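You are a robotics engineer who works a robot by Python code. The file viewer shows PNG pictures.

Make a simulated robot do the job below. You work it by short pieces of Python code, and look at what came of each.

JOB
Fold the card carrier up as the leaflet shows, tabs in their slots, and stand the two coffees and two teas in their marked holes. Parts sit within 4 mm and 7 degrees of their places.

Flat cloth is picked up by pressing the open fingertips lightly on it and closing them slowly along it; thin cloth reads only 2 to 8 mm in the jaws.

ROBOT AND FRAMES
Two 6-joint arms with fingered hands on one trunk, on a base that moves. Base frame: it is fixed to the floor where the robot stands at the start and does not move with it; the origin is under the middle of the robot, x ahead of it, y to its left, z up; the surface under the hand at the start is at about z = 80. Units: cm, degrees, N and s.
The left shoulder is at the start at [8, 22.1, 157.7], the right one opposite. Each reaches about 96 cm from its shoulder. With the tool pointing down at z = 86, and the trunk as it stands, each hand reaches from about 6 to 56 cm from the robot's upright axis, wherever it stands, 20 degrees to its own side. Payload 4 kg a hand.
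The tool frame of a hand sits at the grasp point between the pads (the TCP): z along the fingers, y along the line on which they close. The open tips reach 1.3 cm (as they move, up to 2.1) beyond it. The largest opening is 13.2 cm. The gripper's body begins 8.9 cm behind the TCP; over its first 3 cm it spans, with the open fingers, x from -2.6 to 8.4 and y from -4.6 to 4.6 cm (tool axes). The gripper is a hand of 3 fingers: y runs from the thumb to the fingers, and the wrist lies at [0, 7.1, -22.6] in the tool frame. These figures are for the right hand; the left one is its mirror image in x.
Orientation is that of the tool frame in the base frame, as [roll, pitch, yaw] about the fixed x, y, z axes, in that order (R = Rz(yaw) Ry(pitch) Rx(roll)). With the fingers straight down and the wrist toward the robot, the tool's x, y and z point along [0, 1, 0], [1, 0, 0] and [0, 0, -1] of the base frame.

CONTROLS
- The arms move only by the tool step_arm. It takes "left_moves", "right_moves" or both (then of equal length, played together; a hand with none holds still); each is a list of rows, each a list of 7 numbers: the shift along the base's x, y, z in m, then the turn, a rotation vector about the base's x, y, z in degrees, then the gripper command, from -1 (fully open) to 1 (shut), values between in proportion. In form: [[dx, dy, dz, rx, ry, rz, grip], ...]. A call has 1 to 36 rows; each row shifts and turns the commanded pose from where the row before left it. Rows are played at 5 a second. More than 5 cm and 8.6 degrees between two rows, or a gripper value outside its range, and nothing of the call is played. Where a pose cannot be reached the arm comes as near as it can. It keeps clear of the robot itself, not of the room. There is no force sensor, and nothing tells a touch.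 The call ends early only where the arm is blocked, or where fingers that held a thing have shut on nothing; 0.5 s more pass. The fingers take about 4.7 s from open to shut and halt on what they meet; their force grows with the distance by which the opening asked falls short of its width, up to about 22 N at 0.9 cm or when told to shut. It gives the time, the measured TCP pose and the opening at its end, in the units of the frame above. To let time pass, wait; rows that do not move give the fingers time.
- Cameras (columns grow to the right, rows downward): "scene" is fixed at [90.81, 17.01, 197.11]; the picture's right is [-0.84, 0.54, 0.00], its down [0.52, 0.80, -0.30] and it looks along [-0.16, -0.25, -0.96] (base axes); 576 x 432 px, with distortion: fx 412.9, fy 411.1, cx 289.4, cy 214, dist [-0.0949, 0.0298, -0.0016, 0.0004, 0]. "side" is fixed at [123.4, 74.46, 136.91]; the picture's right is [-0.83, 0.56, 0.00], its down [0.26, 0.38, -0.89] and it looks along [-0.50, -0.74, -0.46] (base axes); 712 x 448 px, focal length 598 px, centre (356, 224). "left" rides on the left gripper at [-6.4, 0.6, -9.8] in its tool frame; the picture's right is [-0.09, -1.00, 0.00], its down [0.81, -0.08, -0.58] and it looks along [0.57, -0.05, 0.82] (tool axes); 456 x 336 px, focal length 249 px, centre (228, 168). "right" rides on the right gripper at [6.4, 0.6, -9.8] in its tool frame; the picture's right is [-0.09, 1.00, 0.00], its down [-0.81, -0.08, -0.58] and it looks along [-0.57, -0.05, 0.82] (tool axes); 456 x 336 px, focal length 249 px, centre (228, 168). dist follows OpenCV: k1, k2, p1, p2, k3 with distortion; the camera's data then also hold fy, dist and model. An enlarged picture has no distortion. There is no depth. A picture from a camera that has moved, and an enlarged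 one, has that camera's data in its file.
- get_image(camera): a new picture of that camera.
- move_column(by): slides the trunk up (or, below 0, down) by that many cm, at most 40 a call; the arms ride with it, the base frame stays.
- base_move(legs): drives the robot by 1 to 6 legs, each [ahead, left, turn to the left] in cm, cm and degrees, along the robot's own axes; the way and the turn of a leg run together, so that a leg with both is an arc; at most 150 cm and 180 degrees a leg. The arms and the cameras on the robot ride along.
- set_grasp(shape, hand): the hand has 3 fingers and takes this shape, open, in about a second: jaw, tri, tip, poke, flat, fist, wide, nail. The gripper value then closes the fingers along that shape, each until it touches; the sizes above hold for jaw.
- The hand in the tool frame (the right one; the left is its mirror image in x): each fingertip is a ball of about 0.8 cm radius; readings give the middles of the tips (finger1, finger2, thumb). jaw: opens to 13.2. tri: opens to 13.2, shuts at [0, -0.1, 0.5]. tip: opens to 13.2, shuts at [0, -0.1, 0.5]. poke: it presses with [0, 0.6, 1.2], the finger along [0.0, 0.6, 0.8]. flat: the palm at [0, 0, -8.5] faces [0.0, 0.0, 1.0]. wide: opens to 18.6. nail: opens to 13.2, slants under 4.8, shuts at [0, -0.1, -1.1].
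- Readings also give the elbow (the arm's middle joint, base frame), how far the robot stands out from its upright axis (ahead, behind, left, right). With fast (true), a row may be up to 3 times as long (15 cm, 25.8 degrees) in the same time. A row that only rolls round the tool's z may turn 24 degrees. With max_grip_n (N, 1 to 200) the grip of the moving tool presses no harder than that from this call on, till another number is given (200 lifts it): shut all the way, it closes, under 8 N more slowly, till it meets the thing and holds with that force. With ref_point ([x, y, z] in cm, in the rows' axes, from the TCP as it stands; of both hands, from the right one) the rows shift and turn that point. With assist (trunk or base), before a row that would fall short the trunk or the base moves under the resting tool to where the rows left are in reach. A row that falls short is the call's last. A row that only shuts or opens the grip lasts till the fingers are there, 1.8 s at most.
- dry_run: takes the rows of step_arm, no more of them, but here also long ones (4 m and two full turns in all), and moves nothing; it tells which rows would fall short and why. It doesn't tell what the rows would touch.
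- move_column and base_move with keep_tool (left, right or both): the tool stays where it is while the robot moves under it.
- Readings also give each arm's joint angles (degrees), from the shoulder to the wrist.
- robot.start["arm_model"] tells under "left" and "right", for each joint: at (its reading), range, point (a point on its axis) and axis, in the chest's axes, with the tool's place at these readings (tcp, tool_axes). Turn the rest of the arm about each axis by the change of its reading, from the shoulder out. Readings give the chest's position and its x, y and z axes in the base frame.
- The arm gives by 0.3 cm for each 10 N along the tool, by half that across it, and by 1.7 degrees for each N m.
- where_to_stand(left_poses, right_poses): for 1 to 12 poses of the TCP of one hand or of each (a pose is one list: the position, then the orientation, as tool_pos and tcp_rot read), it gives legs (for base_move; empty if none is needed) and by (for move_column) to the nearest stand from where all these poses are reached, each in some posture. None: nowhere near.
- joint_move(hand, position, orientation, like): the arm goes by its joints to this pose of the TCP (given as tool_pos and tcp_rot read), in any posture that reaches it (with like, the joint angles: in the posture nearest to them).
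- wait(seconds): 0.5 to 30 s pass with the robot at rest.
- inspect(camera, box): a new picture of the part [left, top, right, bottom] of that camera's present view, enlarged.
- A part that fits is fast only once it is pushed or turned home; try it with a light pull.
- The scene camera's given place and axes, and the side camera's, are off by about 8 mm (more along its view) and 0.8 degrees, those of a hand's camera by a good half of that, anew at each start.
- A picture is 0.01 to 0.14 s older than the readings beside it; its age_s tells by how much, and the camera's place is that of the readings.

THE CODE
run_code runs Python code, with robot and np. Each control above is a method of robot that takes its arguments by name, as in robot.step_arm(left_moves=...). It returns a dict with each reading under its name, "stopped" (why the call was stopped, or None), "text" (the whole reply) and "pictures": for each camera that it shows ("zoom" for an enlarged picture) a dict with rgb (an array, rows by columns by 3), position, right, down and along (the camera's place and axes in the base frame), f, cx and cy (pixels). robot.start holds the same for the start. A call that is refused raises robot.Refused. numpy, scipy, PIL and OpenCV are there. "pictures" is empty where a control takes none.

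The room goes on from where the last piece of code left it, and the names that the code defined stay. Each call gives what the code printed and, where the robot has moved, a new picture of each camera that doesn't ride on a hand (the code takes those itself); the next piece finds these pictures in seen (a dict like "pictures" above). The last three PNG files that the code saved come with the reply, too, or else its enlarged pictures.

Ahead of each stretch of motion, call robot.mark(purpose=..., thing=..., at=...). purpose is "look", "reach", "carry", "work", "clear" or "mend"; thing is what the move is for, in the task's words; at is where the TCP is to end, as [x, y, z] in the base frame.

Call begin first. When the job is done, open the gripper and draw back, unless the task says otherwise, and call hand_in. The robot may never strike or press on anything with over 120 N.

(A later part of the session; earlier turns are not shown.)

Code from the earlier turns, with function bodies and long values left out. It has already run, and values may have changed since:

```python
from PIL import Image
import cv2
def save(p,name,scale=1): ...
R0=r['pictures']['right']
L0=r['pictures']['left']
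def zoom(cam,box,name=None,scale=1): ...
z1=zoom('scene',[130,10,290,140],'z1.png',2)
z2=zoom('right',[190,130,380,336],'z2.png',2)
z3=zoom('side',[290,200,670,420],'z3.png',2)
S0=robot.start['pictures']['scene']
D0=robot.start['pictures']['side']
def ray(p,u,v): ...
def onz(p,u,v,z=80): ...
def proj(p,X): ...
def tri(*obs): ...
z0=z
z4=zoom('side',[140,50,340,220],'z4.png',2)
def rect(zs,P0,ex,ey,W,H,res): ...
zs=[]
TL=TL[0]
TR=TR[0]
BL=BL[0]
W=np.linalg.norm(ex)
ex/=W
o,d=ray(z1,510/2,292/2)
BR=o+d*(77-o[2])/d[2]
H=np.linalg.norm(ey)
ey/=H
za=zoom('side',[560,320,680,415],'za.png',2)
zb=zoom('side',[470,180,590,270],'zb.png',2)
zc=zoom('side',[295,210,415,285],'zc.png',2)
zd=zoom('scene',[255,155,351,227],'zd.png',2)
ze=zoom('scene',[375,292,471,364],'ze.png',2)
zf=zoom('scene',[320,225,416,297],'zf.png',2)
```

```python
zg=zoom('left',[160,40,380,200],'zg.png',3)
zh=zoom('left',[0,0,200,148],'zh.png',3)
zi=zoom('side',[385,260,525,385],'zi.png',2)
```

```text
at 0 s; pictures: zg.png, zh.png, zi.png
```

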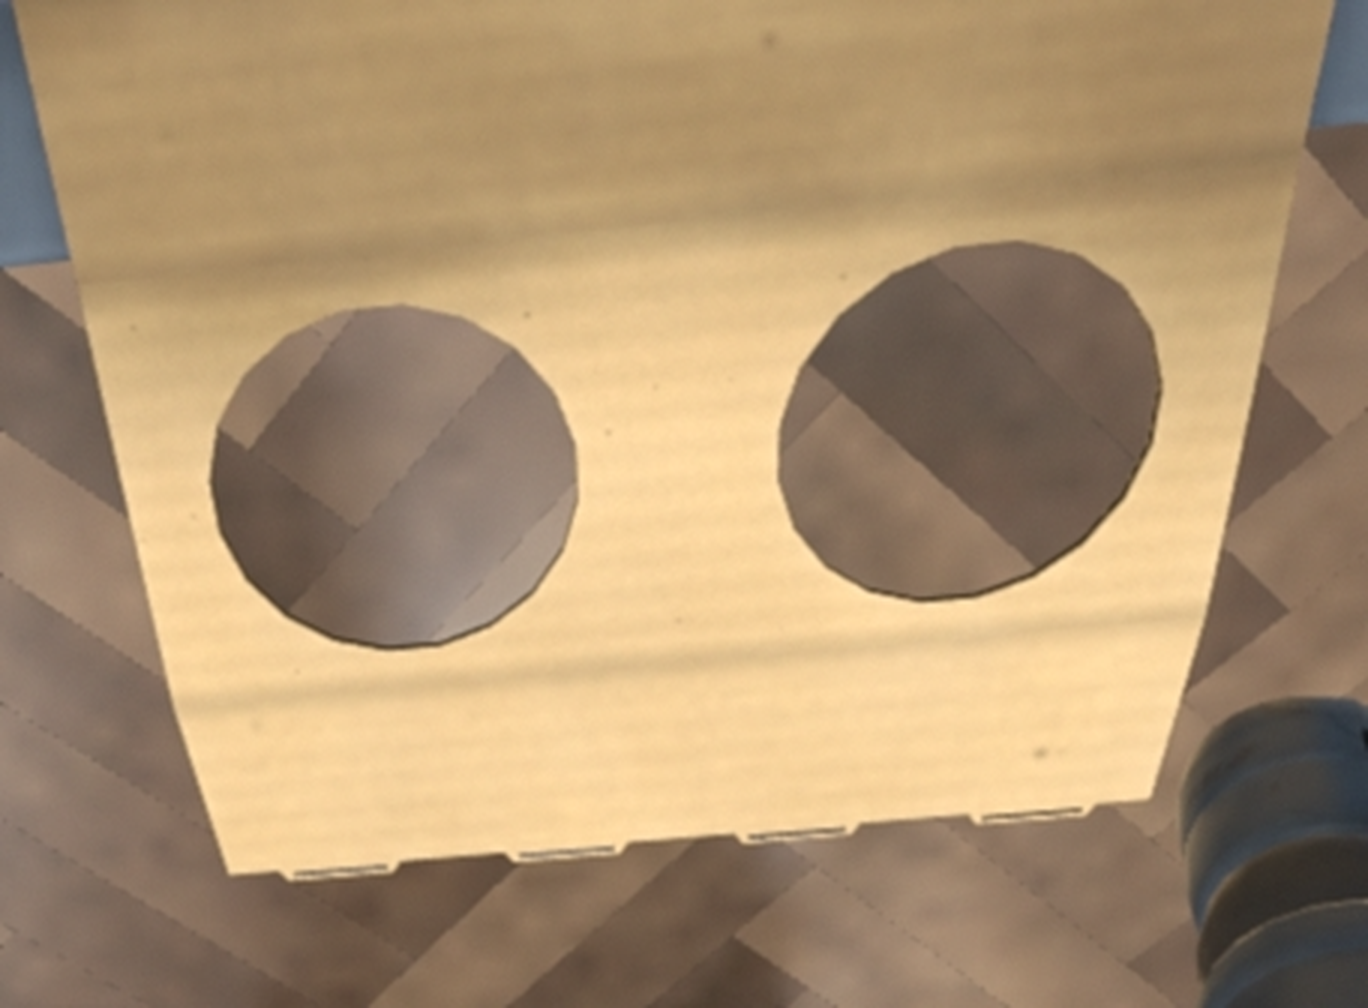

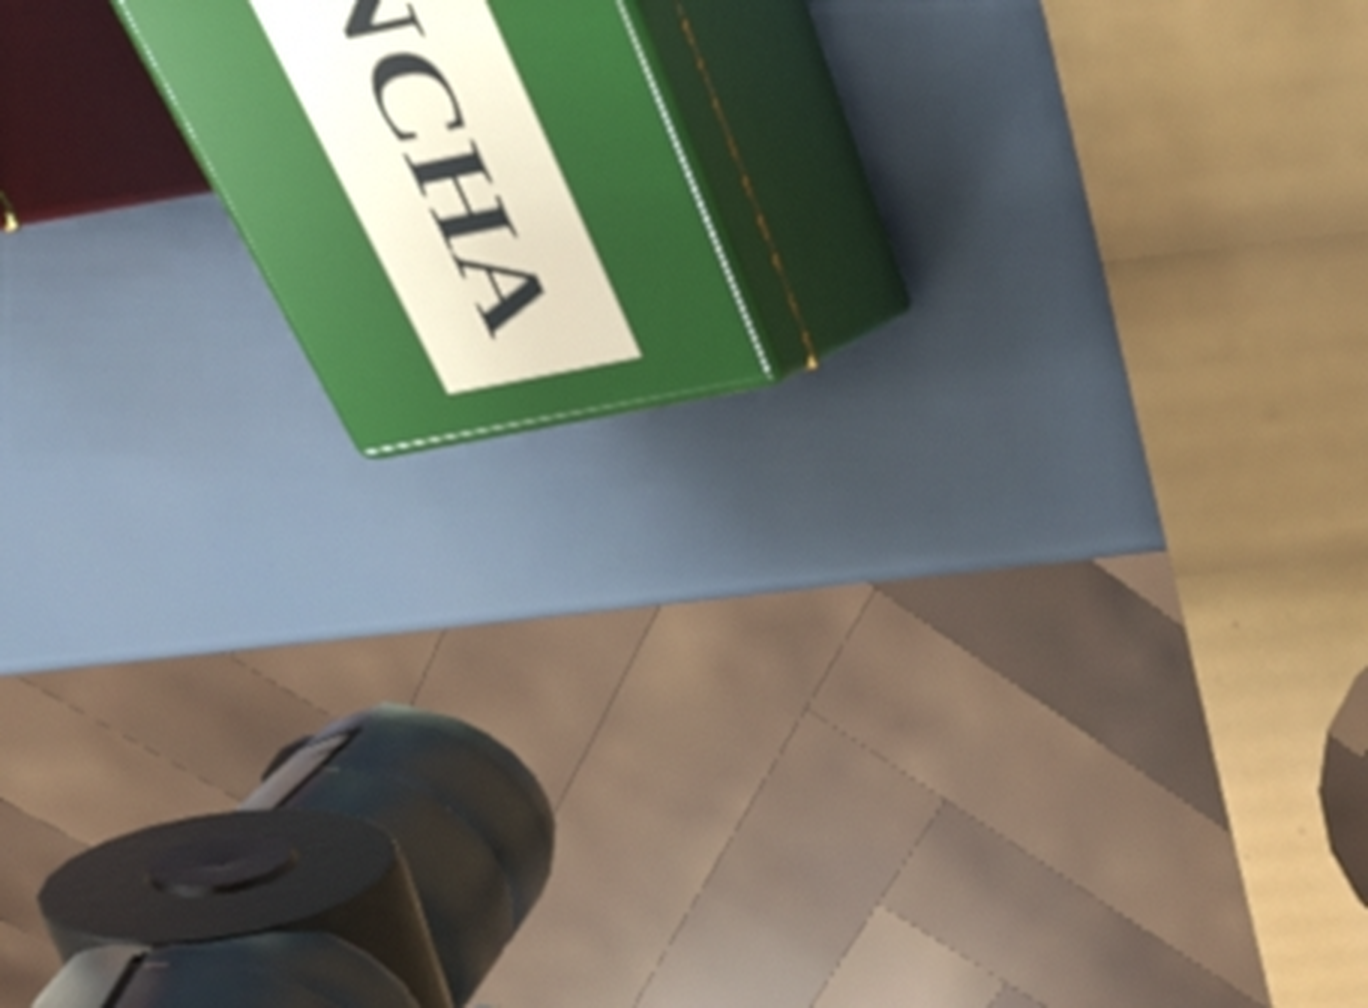

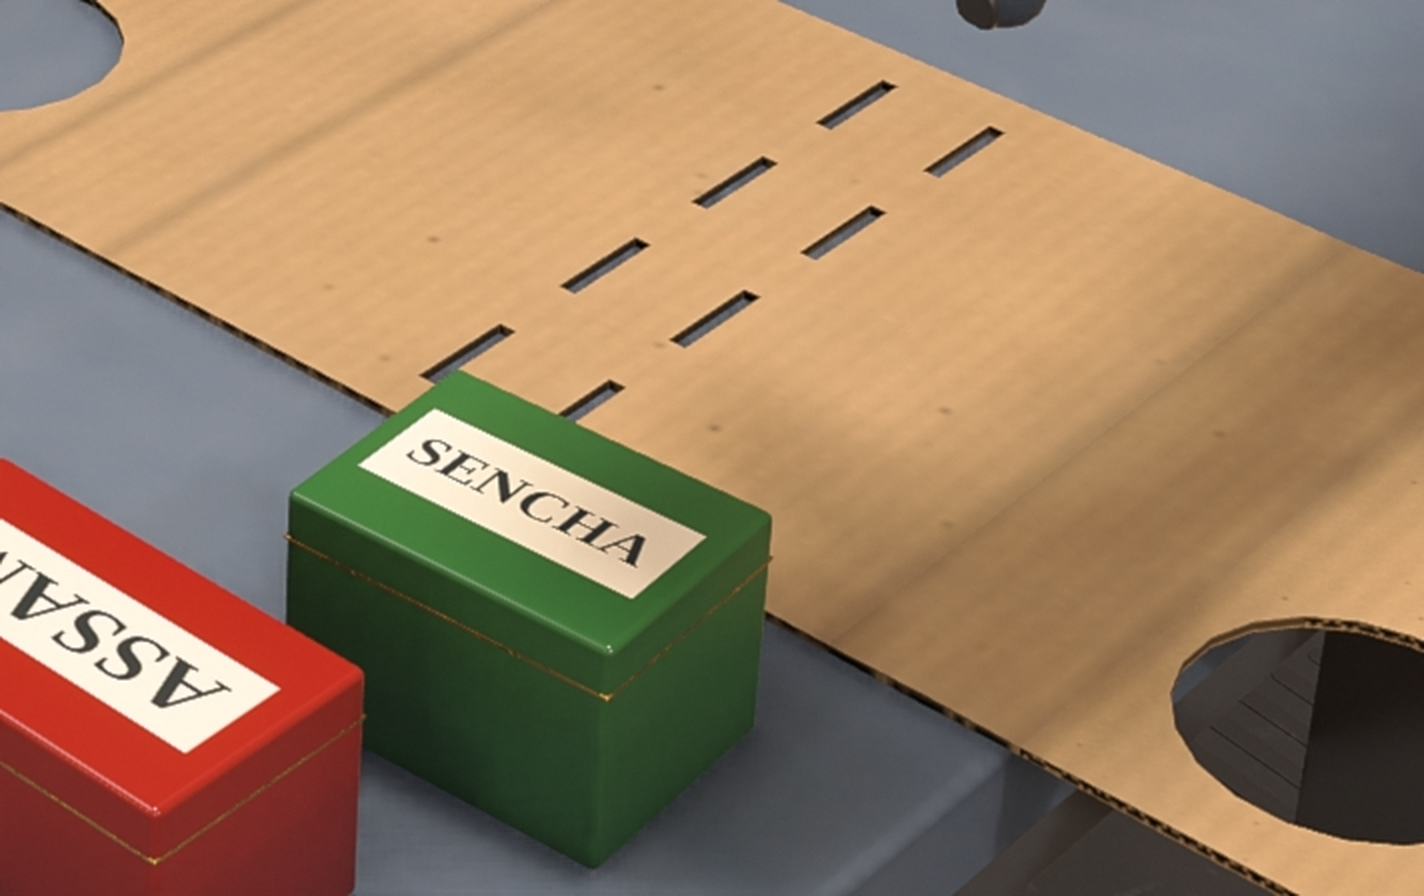

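```python
zj=zoom('right',[195,0,425,170],'zj.png',3)
zk=zoom('scene',[222,105,330,186],'zk.png',2)
zl=zoom('side',[215,90,415,245],'zl.png',2)
```

```text
at 0 s; pictures: zj.png, zk.png, zl.png
```

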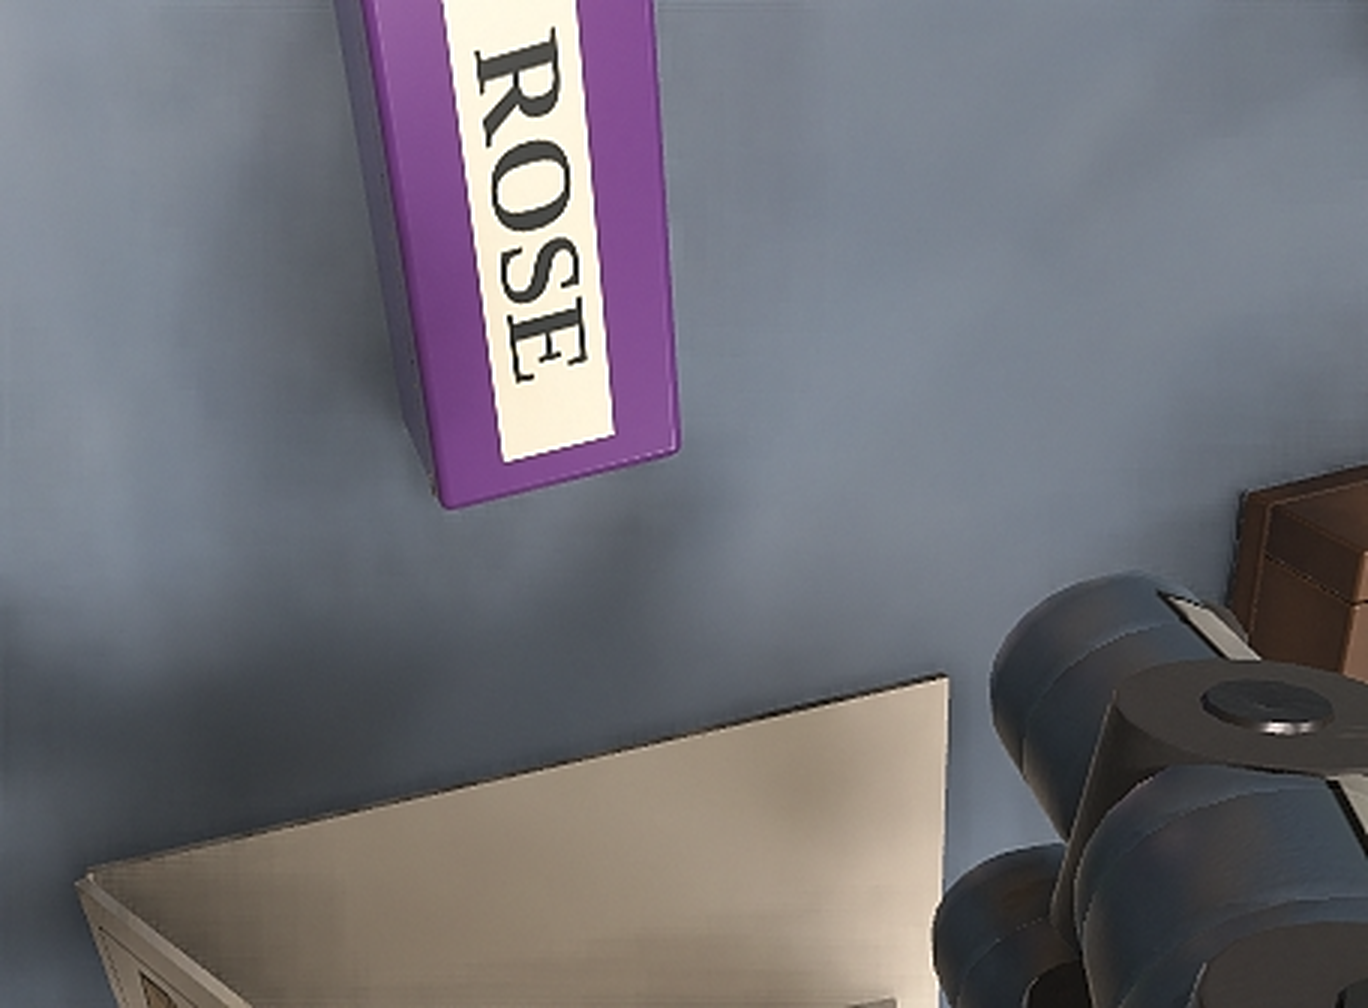

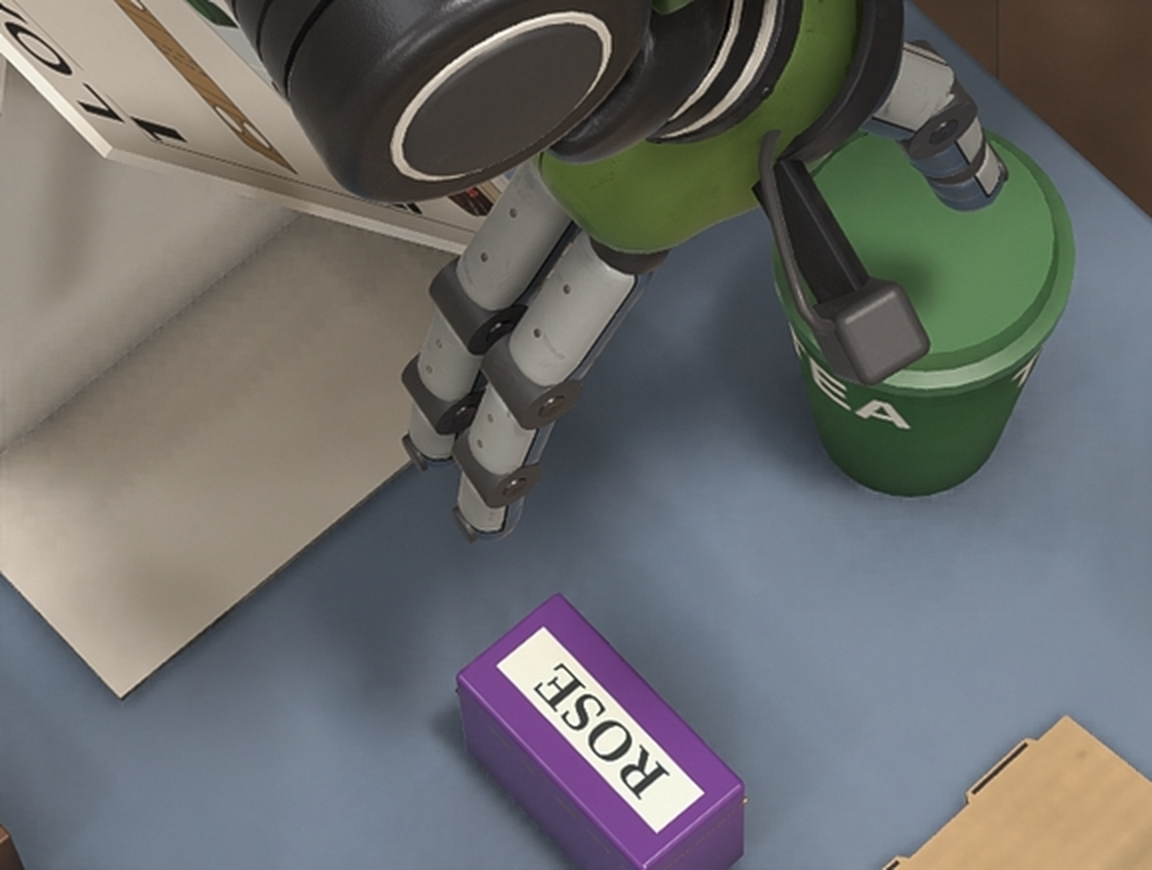

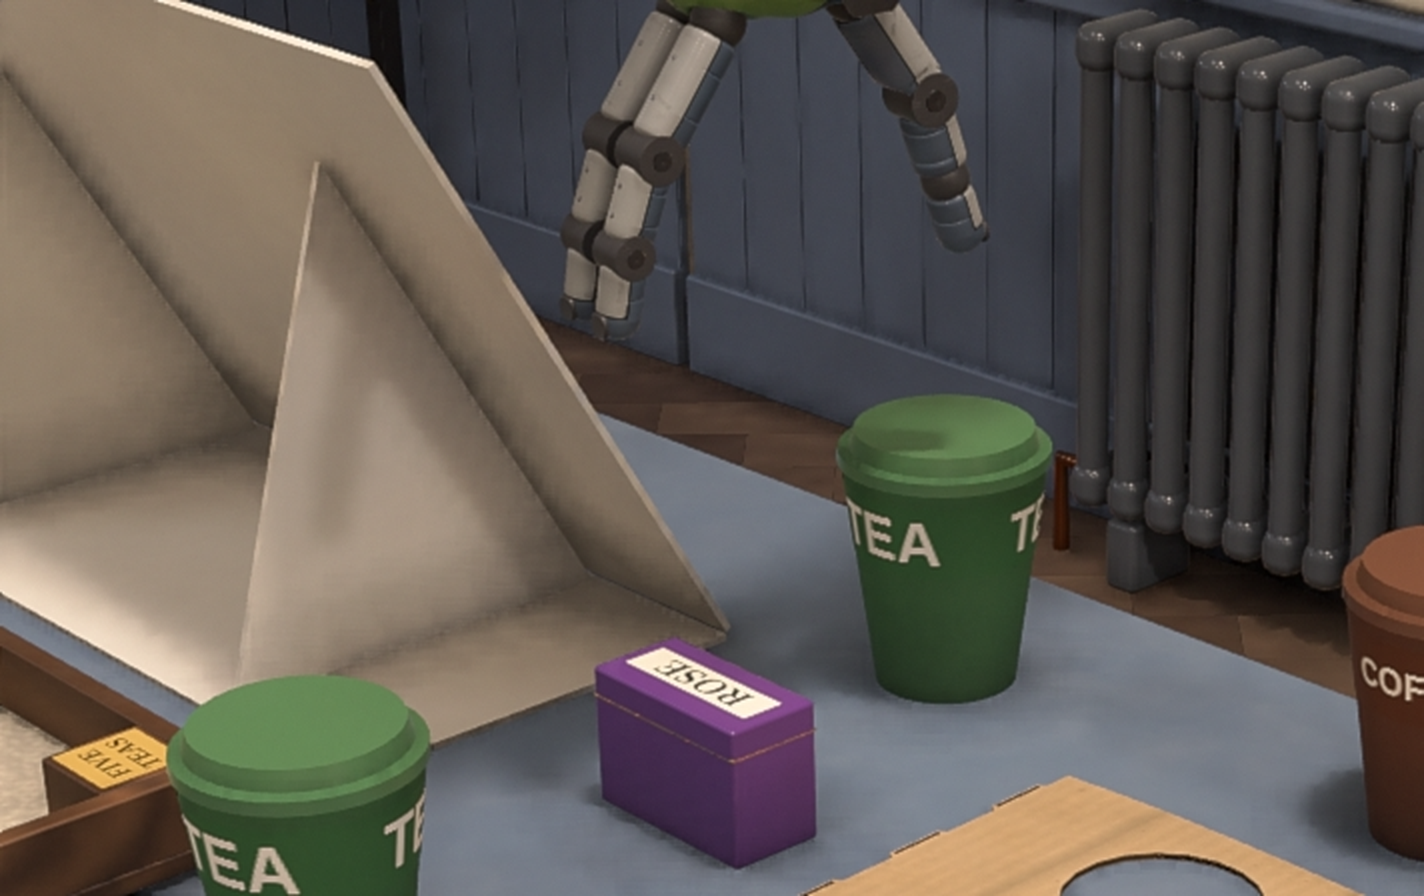

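```python
from scipy.spatial.transform import Rotation as Rot
from scipy.optimize import least_squares
def RM(rpy): return Rot.from_euler('xyz',rpy,degrees=True).as_matrix()
for zz in (z0,z1,zd,ze,zf,zk,S0): zz['cam']='scene'
for zz in (z3,z4,za,zb,zc,zi,zl,D0): zz['cam']='side'
for zz in (zg,zh,L0): zz['cam']='left'
for zz in (z2,zj,R0): zz['cam']='right'
CAMS=['scene','side','left','right']
CORR={c:np.zeros(6) for c in CAMS}
def cor(p,c=None):
    c=CORR[p['cam']] if c is None else c
    M=np.stack([p['right'],p['down'],p['along']],1)
    M2=M@Rot.from_rotvec(np.radians(c[3:6])).as_matrix()
    q=dict(p); q['position']=np.array(p['position'])+M@c[:3]; q['right'],q['down'],q['along']=M2.T
    return q
def tips(r,h):
    return np.array(r[h+'_tool_pos'])+np.array(r[h+'_fingertips'])@RM(r[h+'_tcp_rot']).T
st=robot.start
tl=tips(st,'left'); tr=tips(st,'right')
def O(p,U,V,s,sig=1.0): return (p,(U+.5)/s,(V+.5)/s,sig)
PTS={ # name: (obs, constraint)
'Rn':([O(zd,805,200,2),O(zc,969,171,2),O(zk,1066,715,2),O(zl,1069,776,2)],None),
'Rf':([O(zd,214,743,2),O(zc,98,577,2)],None),
'Lf':([O(ze,519,829,2),O(za,404,846,2),O(zg,229,875,3)],None),
'Ln':([O(ze,1079,201,2),O(za,994,191,2),O(zg,1151,798,3)],None),
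't1':([O(ze,565,790,2),O(za,464,797,2),O(zg,294,875,3)],None),
't2':([O(ze,626,721,2),O(za,533,718,2),O(zg,388,868,3)],None),
't3':([O(ze,710,627,2),O(za,626,616,2),O(zg,520,857,3)],None),
't8':([O(ze,1046,248,2),O(za,967,235,2),O(zg,1083,810,3)],None),
'spotL':([O(za,839,220,2),O(zg,1041,752,3)],None),
'spotW':([O(zf,1003,768,2),O(zi,1219,434,2),O(zg,769,40,3)],None),
's1':([O(zf,535,134,2),O(zi,658,88,2)],'card'),
's2':([O(zf,279,414,2),O(zi,433,239,2)],'card'),
's3':([O(zf,523,745,2),O(zi,714,428,2)],'card'),
's4':([O(zf,747,722,2),O(zi,945,411,2)],'card'),
's5':([O(zf,486,606,2),O(zi,660,345,2)],'card'),
's6':([O(zf,218,621,2),O(zi,385,358,2)],'card'),
'slRn':([O(zf,772,125,2),O(zi,883,81,2)],'card'),
'slLn':([O(zf,884,231,2),O(zi,1004,132,2)],'card'),
'slRf':([O(zf,248,650,2),O(zi,420,376,2)],'card'),
'd1':([O(zd,780,510,2),O(zc,946,388,2)],None),
'd2':([O(zd,911,771,2),O(zc,1155,582,2)],None),
'f1':([O(zd,553,648,2),O(zc,611,496,2)],None),
'f2':([O(zd,822,244,2),O(zc,996,201,2)],None),
'rose1':([O(zd,213,100,2),O(zl,663,647,2),O(zj,504,463,3)],'rose'),
'rose2':([O(zd,160,145,2),O(zl,626,661,2),O(zj,614,433,3)],'rose'),
'rose3':([O(zd,341,334,2),O(zc,302,54,2)],'rose'),
'rose4':([O(zd,395,288,2),O(zc,380,22,2)],'rose'),
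'roseb':([O(zd,330,449,2,2),O(zc,289,362,2,2)],'table'),
'sen1':([O(zi,634,599,2),O(zh,448,394,3)],'sen'),
'sen2':([O(zi,707,537,2),O(zh,642,356,3)],'sen'),
'lb1':([O(zk,121,695,2),O(zj,947,679,3)],'lb'),
'lb2':([O(z1,212,500,2),O(z4,279,651,2)],'lb'),
'lb3':([O(zl,727,634,2,2),O(zj,88,868,3,2)],'lb'),
'TL':([O(z1,731,735,2,2),O(z4,798,267,2,2)],'lt'),
'TR':([O(z1,90,76,2,2),O(z4,277,102,2,2)],'lt'),
}
KNOWN=[(tl[1],[O(zb,378,780,2),O(ze,168,398,2)],0.15),(tl[0],[O(zb,252,710,2),O(ze,100,300,2)],0.15),(tl[2],[O(zb,1040,455,2)],0.15),
(tr[0],[O(zl,618,318,2),O(zk,490,508,2)],0.15),(tr[1],[O(zl,584,297,2),O(zk,437,437,2)],0.15),(tr[2],[O(zl,961,227,2),O(zk,968,180,2)],0.15)]
def bundle(verbose=True):
    names=list(PTS); planes=sorted({PTS[n][1] for n in names if PTS[n][1] and PTS[n][1]!='table'})
    X0=np.array([tri(*[(cor(o[0]),o[1],o[2]) for o in PTS[n][0]])[0] for n in names])
    z0_=[np.mean([X0[i,2] for i,n in enumerate(names) if PTS[n][1]==pl]) for pl in planes]
    x0=np.concatenate([np.concatenate([CORR[c] for c in CAMS]),z0_,X0.ravel()])
    def f(x):
        C={c:x[6*i:6*i+6] for i,c in enumerate(CAMS)}; Z=dict(zip(planes,x[24:24+len(planes)])); Z['table']=Z['card']-0.2
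        X=x[24+len(planes):].reshape(-1,3); r=[]; cache={}
        def cc(p):
            if id(p) not in cache: cache[id(p)]=cor(p,C[p['cam']])
            return cache[id(p)]
        for c in CAMS:
            k=1 if c in('scene','side') else .55
            r+=list(C[c]/(k*np.array([.5,.5,1.,.5,.5,.5])))
        for n,Xi in zip(names,X):
            for p,u,v,s in PTS[n][0]: r+=list((proj(cc(p),Xi)[0]-[u,v])/(s*0.8))
            if PTS[n][1]: r.append((Xi[2]-Z[PTS[n][1]])/0.03)
        for Xk,obs,s in KNOWN:
            for p,u,v,_ in obs:
                q=cc(p); dep=(Xk-q['position'])@q['along']; r+=list((proj(q,Xk)[0]-[u,v])*dep/q['f']/s)
        return np.array(r)
    s=least_squares(f,x0,loss='soft_l1')
    cov=np.linalg.inv(s.jac.T@s.jac); sd=np.sqrt(np.diag(cov))
    for i,c in enumerate(CAMS): CORR[c]=s.x[6*i:6*i+6]; print(c,CORR[c],sd[6*i:6*i+6])
    print(dict(zip(planes,s.x[24:24+len(planes)].round(2))),sd[24:24+len(planes)],'rms',np.sqrt(np.mean(s.fun**2)),'max',np.abs(s.fun).max())
    P=dict(zip(names,s.x[24+len(planes):].reshape(-1,3)))
    if verbose:
        for n in names: print(n,P[n])
    return P,s
P,s=bundle()
print(s.fun[-22:])
```

```text
scene [ 0.11  0.01 -0.07 -0.67  0.06 -0.03] [0.32 0.33 0.22 0.17 0.16 0.11]
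side [ 0.35 -0.15 -1.02  0.93 -0.41  0.13] [0.22 0.22 0.25 0.12 0.11 0.11]
left [ 0.24 -0.07 -0.23  0.06  0.04  0.08] [0.16 0.17 0.09 0.24 0.21 0.16]
right [ 0.54  0.02  0.04  0.01  0.04 -0.03] [0.15 0.16 0.27 0.24 0.25 0.24]
{'card': np.float64(80.29), 'lb': np.float64(80.17), 'lt': np.float64(106.5), 'rose': np.float64(85.48), 'sen': np.float64(85.48)} [0.12 0.19 0.18 0.12 0.13] rms 0.3309218907413374 max 1.950675181404533
Rn [ 56.07 -18.06  80.27]
Rf [ 76.38 -14.01  80.26]
Lf [65.16 42.45 80.29]
Ln [44.85 38.44 80.35]
t1 [63.7  42.33 80.32]
t2 [61.56 41.9  80.35]
t3 [58.58 41.32 80.34]
t8 [46.26 38.87 80.35]
spotL [47.64 37.49 80.36]
spotW [56.63 24.18 80.33]
s1 [56.92  5.61 80.29]
s2 [66.2   7.91 80.3 ]
s3 [65.87 17.57 80.29]
s4 [61.06 20.02 80.29]
s5 [64.68 14.41 80.3 ]
s6 [70.3  11.22 80.3 ]
slRn [51.87  8.59 80.29]
slLn [51.16 12.2  80.3 ]
slRf [70.07 12.2  80.29]
d1 [ 61.26 -11.48  80.29]
d2 [62.34 -4.12 80.31]
f1 [ 68.02 -11.54  80.28]
f2 [ 56.36 -16.83  80.26]
rose1 [ 68.32 -26.5   85.48]
rose2 [ 70.03 -26.2   85.48]
rose3 [ 68.98 -19.66  85.48]
rose4 [ 67.24 -19.96  85.49]
roseb [ 69.83 -18.98  80.09]
sen1 [76.21 26.15 85.48]
sen2 [73.69 25.47 85.47]
lb1 [ 78.67 -33.35  80.18]
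lb2 [ 85.71 -74.75  80.17]
lb3 [ 60.01 -36.33  80.18]
TL [ 74.68 -33.84 106.51]
TR [ 81.65 -75.26 106.5 ]
[-0.15 -0.26  0.39  0.14 -0.29 -0.64  0.24 -0.46  0.73 -0.19 -0.54 -0.01 -0.67  0.79  0.02  0.53  0.05 -0.05  0.05  0.57  0.1  -0.43]
at 0 s; pictures: none, as the robot has not moved
```

```python
def zoom(cam,box,name=None,scale=1):
    z=robot.inspect(camera=cam,box=[int(round(b)) for b in box])['pictures']['zoom']; z['cam']=cam
    if name: save(z,name,scale)
    return z
C0=(P['Rn']+P['Rf']+P['Lf']+P['Ln'])/4
ev=(P['Lf']+P['Ln']-P['Rn']-P['Rf'])/2; Lc=np.linalg.norm(ev); ev[2]=0; ev/=np.linalg.norm(ev); eu=np.array([ev[1],-ev[0],0]); ez=np.array([0,0,1.])
print(C0,Lc,np.degrees(np.arctan2(eu[1],eu[0])))
def tc(X): return (np.array(X)-C0)@np.stack([eu,ev,ez],1)
for n in ['Rn','Rf','Lf','Ln','t1','t2','slRn','slLn','slRf']: print(n,tc(P[n]))
ZC=80.29
for U,V in [(772,125),(786,138),(690,207),(703,221),(870,217),(884,231),(788,301),(802,315),(248,650),(262,665),(346,749),(360,763)]: print((U,V),tc(onz(cor(zf),(U+.5)/2,(V+.5)/2,ZC)))
for U,V in [(444,802),(467,811),(547,719),(536,704),(94,702),(724,62)]: print('za',(U,V),tc(onz(cor(za),(U+.5)/2,(V+.5)/2,80.32)))
print('thick',tri((cor(za),404.5/2,859.5/2),(cor(ze),519.5/2,829.5/2)))
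im=rect([cor(z3)],C0+eu*14+ev*31,-ev,-eu,62,28,0.04)
g=im.astype(float).mean(2)
import matplotlib; matplotlib.use('Agg'); import matplotlib.pyplot as plt
fig,ax=plt.subplots(2,1,figsize=(16,11)); ax[0].imshow(im,extent=[31,-31,-14,14]); vv=31-np.arange(g.shape[1])*0.04
ax[1].plot(vv,g[320:380].mean(0)); ax[1].set_xlim(31,-31); ax[1].set_ylim(100,190); ax[1].set_xticks(np.arange(-30,31,2)); ax[1].grid(); plt.tight_layout(); plt.savefig('card.png'); plt.close()
im=rect([cor(S0)],np.array([110,55,80.]),np.array([0,-1,0.]),np.array([-1,0,0.]),140,90,0.1)
fig,ax=plt.subplots(figsize=(16,10.5)); ax.imshow(im,extent=[55,-85,20,110]); ax.set_xticks(np.arange(-80,55,10)); ax.grid(alpha=.4); plt.tight_layout(); plt.savefig('map.png'); plt.close()
```

```text
[60.62 12.21 80.29] 57.58121549590464 11.231628234460546
Rn [-10.35 -28.8   -0.02]
Rf [ 10.35 -28.78  -0.03]
Lf [10.35 28.78 -0.01]
Ln [-10.35  28.8    0.06]
t1 [ 8.89 28.95  0.03]
t2 [ 6.71 28.94  0.06]
slRn [-9.29 -1.85 -0.01]
slLn [-9.28  1.83  0.  ]
slRf [ 9.28 -1.85 -0.01]
(772, 125) [-9.3  -1.85 -0.  ]
(786, 138) [-9.3  -1.39 -0.  ]
(690, 207) [-6.32 -1.86 -0.  ]
(703, 221) [-6.29 -1.4  -0.  ]
(870, 217) [-9.31  1.37 -0.  ]
(884, 231) [-9.3   1.85 -0.  ]
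(788, 301) [-6.31  1.39 -0.  ]
(802, 315) [-6.3   1.86 -0.  ]
(248, 650) [ 9.28 -1.86 -0.  ]
(262, 665) [ 9.29 -1.38 -0.  ]
(346, 749) [ 9.29  1.38 -0.  ]
(360, 763) [ 9.29  1.84 -0.  ]
za (444, 802) [ 9.19 28.8   0.03]
za (467, 811) [ 9.13 29.11  0.03]
za (547, 719) [ 6.56 29.09  0.03]
za (536, 704) [ 6.37 28.84  0.03]
za (94, 702) [10.81 24.29  0.03]
za (724, 62) [-10.78  24.18   0.03]
thick (array([65.1 , 42.48, 80.03]), [0.03, 0.03])
Traceback (most recent call last):
  File "code10", line 17, in <module>
    import matplotlib; matplotlib.use('Agg'); import matplotlib.pyplot as plt
    ^^^^^^^^^^^^^^^^^
ModuleNotFoundError: No module named 'matplotlib'
at 0 s; pictures: none, as the robot has not moved
```

```python
im=rect([cor(z3)],C0+eu*14+ev*31,-ev,-eu,62,28,0.04)
g=im.astype(float).mean(2)
im2=np.clip((g-120)*4,0,255).astype(np.uint8); im2=np.stack([im2]*3,-1).copy()
for v in range(-30,31):
    x=int((31-v)/0.04); cv2.line(im2,(x,0),(x,50 if v%5==0 else 25),(255,0,0),1); cv2.line(im2,(x,345),(x,355),(255,0,0),1)
    if v%5==0: cv2.putText(im2,str(v),(x+2,60),0,.5,(255,255,0))
Image.fromarray(im2).save('card.png')
def topmap(p,name,z=80):
    im=rect([cor(p)],np.array([110,55,z]),np.array([0,-1,0.]),np.array([-1,0,0.]),120,85,0.1).copy()
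    ov=im.copy()
    for y in range(-60,55,10): x=int((55-y)*10); cv2.line(ov,(x,0),(x,900),(255,255,255),1); cv2.putText(ov,str(y),(x+2,840),0,.6,(255,255,0),2)
    for X in range(30,110,10): y=int((110-X)*10); cv2.line(ov,(0,y),(1400,y),(255,255,255),1); cv2.putText(ov,str(X),(2,y-2),0,.6,(255,255,0),2)
    Image.fromarray((im*.5+ov*.5).astype(np.uint8)).save(name)
topmap(S0,'map.png')
zm=zoom('side',[205,195,325,345],'zm.png',2)
```

```text
at 0 s; pictures: card.png, map.png, zm.png
```

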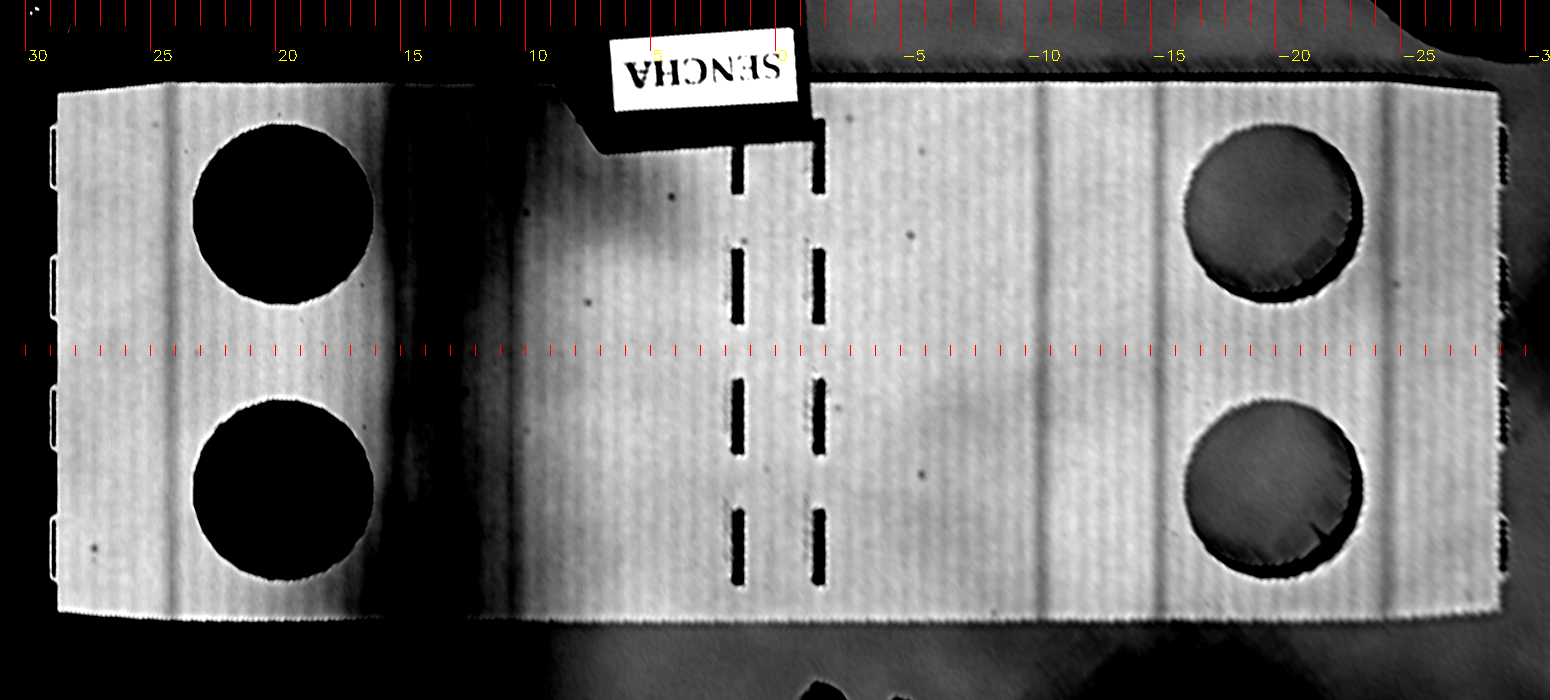

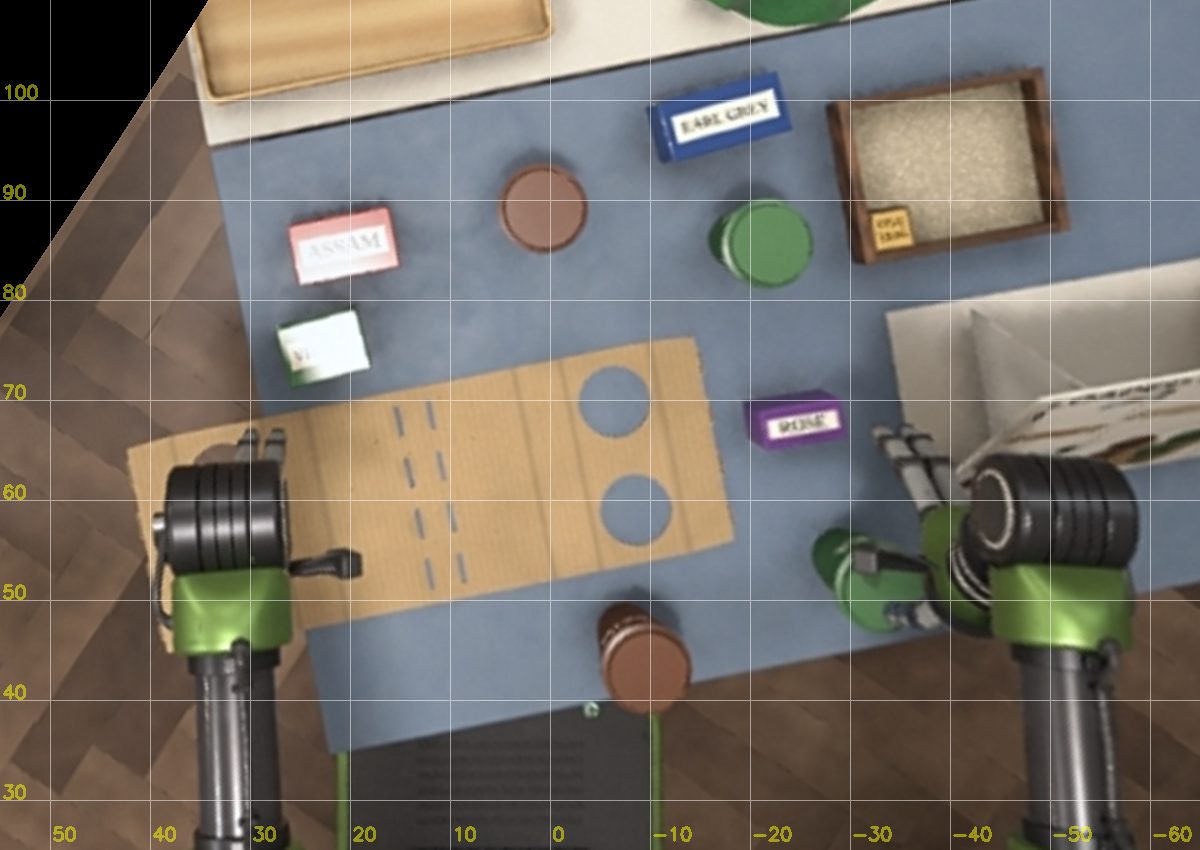

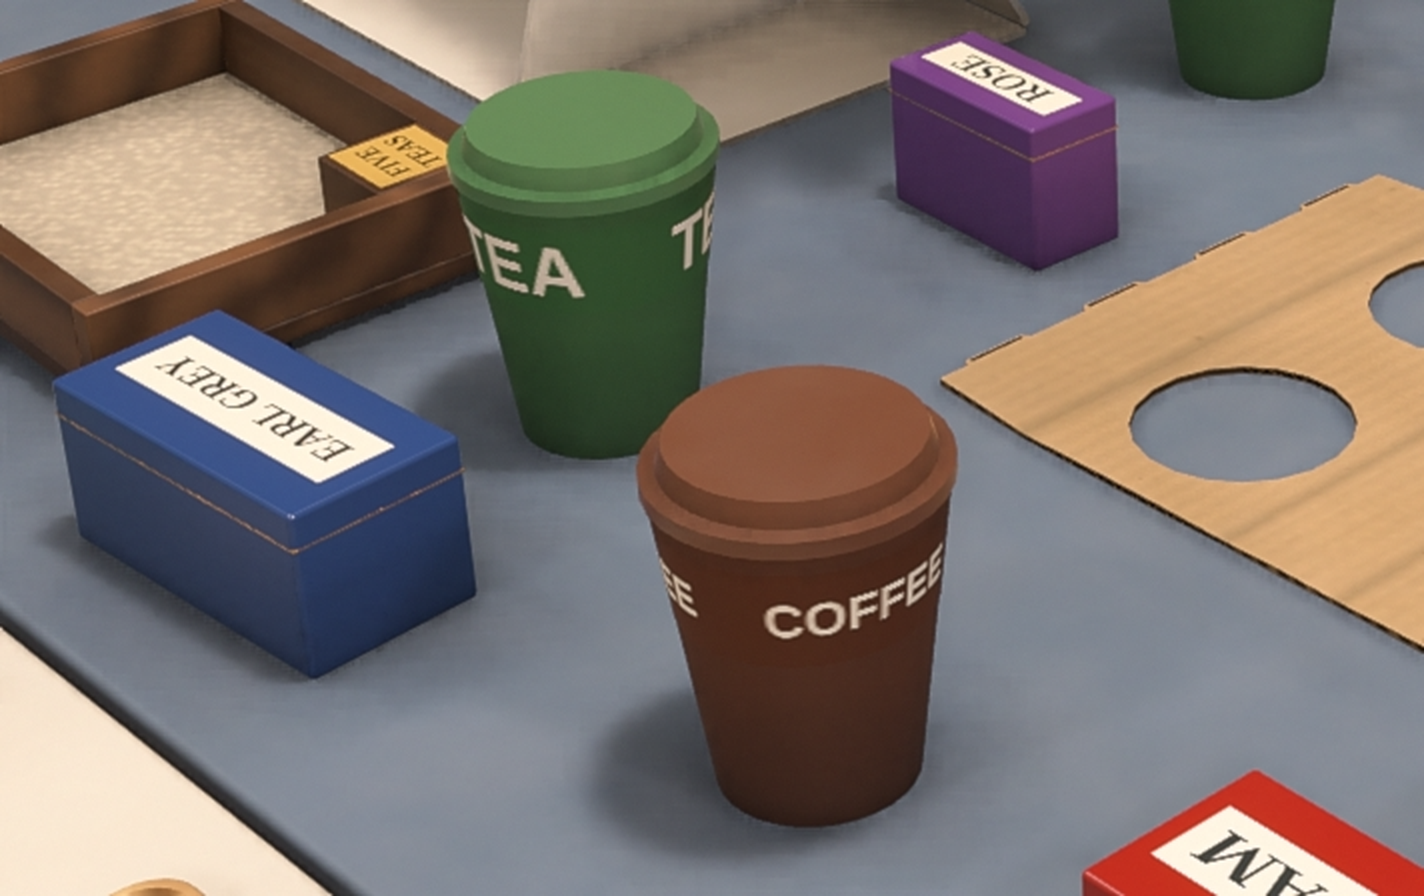

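```python
zn=zoom('side',[440,250,712,448],'zn.png',2)
zo=zoom('side',[420,0,680,270],'zo.png',2)
zp=zoom('scene',[340,100,520,270],'zp.png',2)
print('edge',tc(onz(cor(zh),1163/3,548/3,80)),tc(onz(cor(zh),0,672/3,80)),tc(onz(cor(zg),1310/3,128/3,80)),tc(onz(cor(L0),911/2,101/2,80)))
print('corner',tc(onz(cor(z0),455,179,80)),tc(onz(cor(z0),262,0,80)))
print(tc([0,0,80]))
```

```text
edge [10.88 14.84 -0.29] [31.13 14.78 -0.29] [-10.94  14.94  -0.29] [-19.63  14.97  -0.29]
corner [-23.61  14.59  -0.29] [-24.19 -26.19  -0.29]
[-61.83  -0.17  -0.29]
at 0 s; pictures: zn.png, zo.png, zp.png
```

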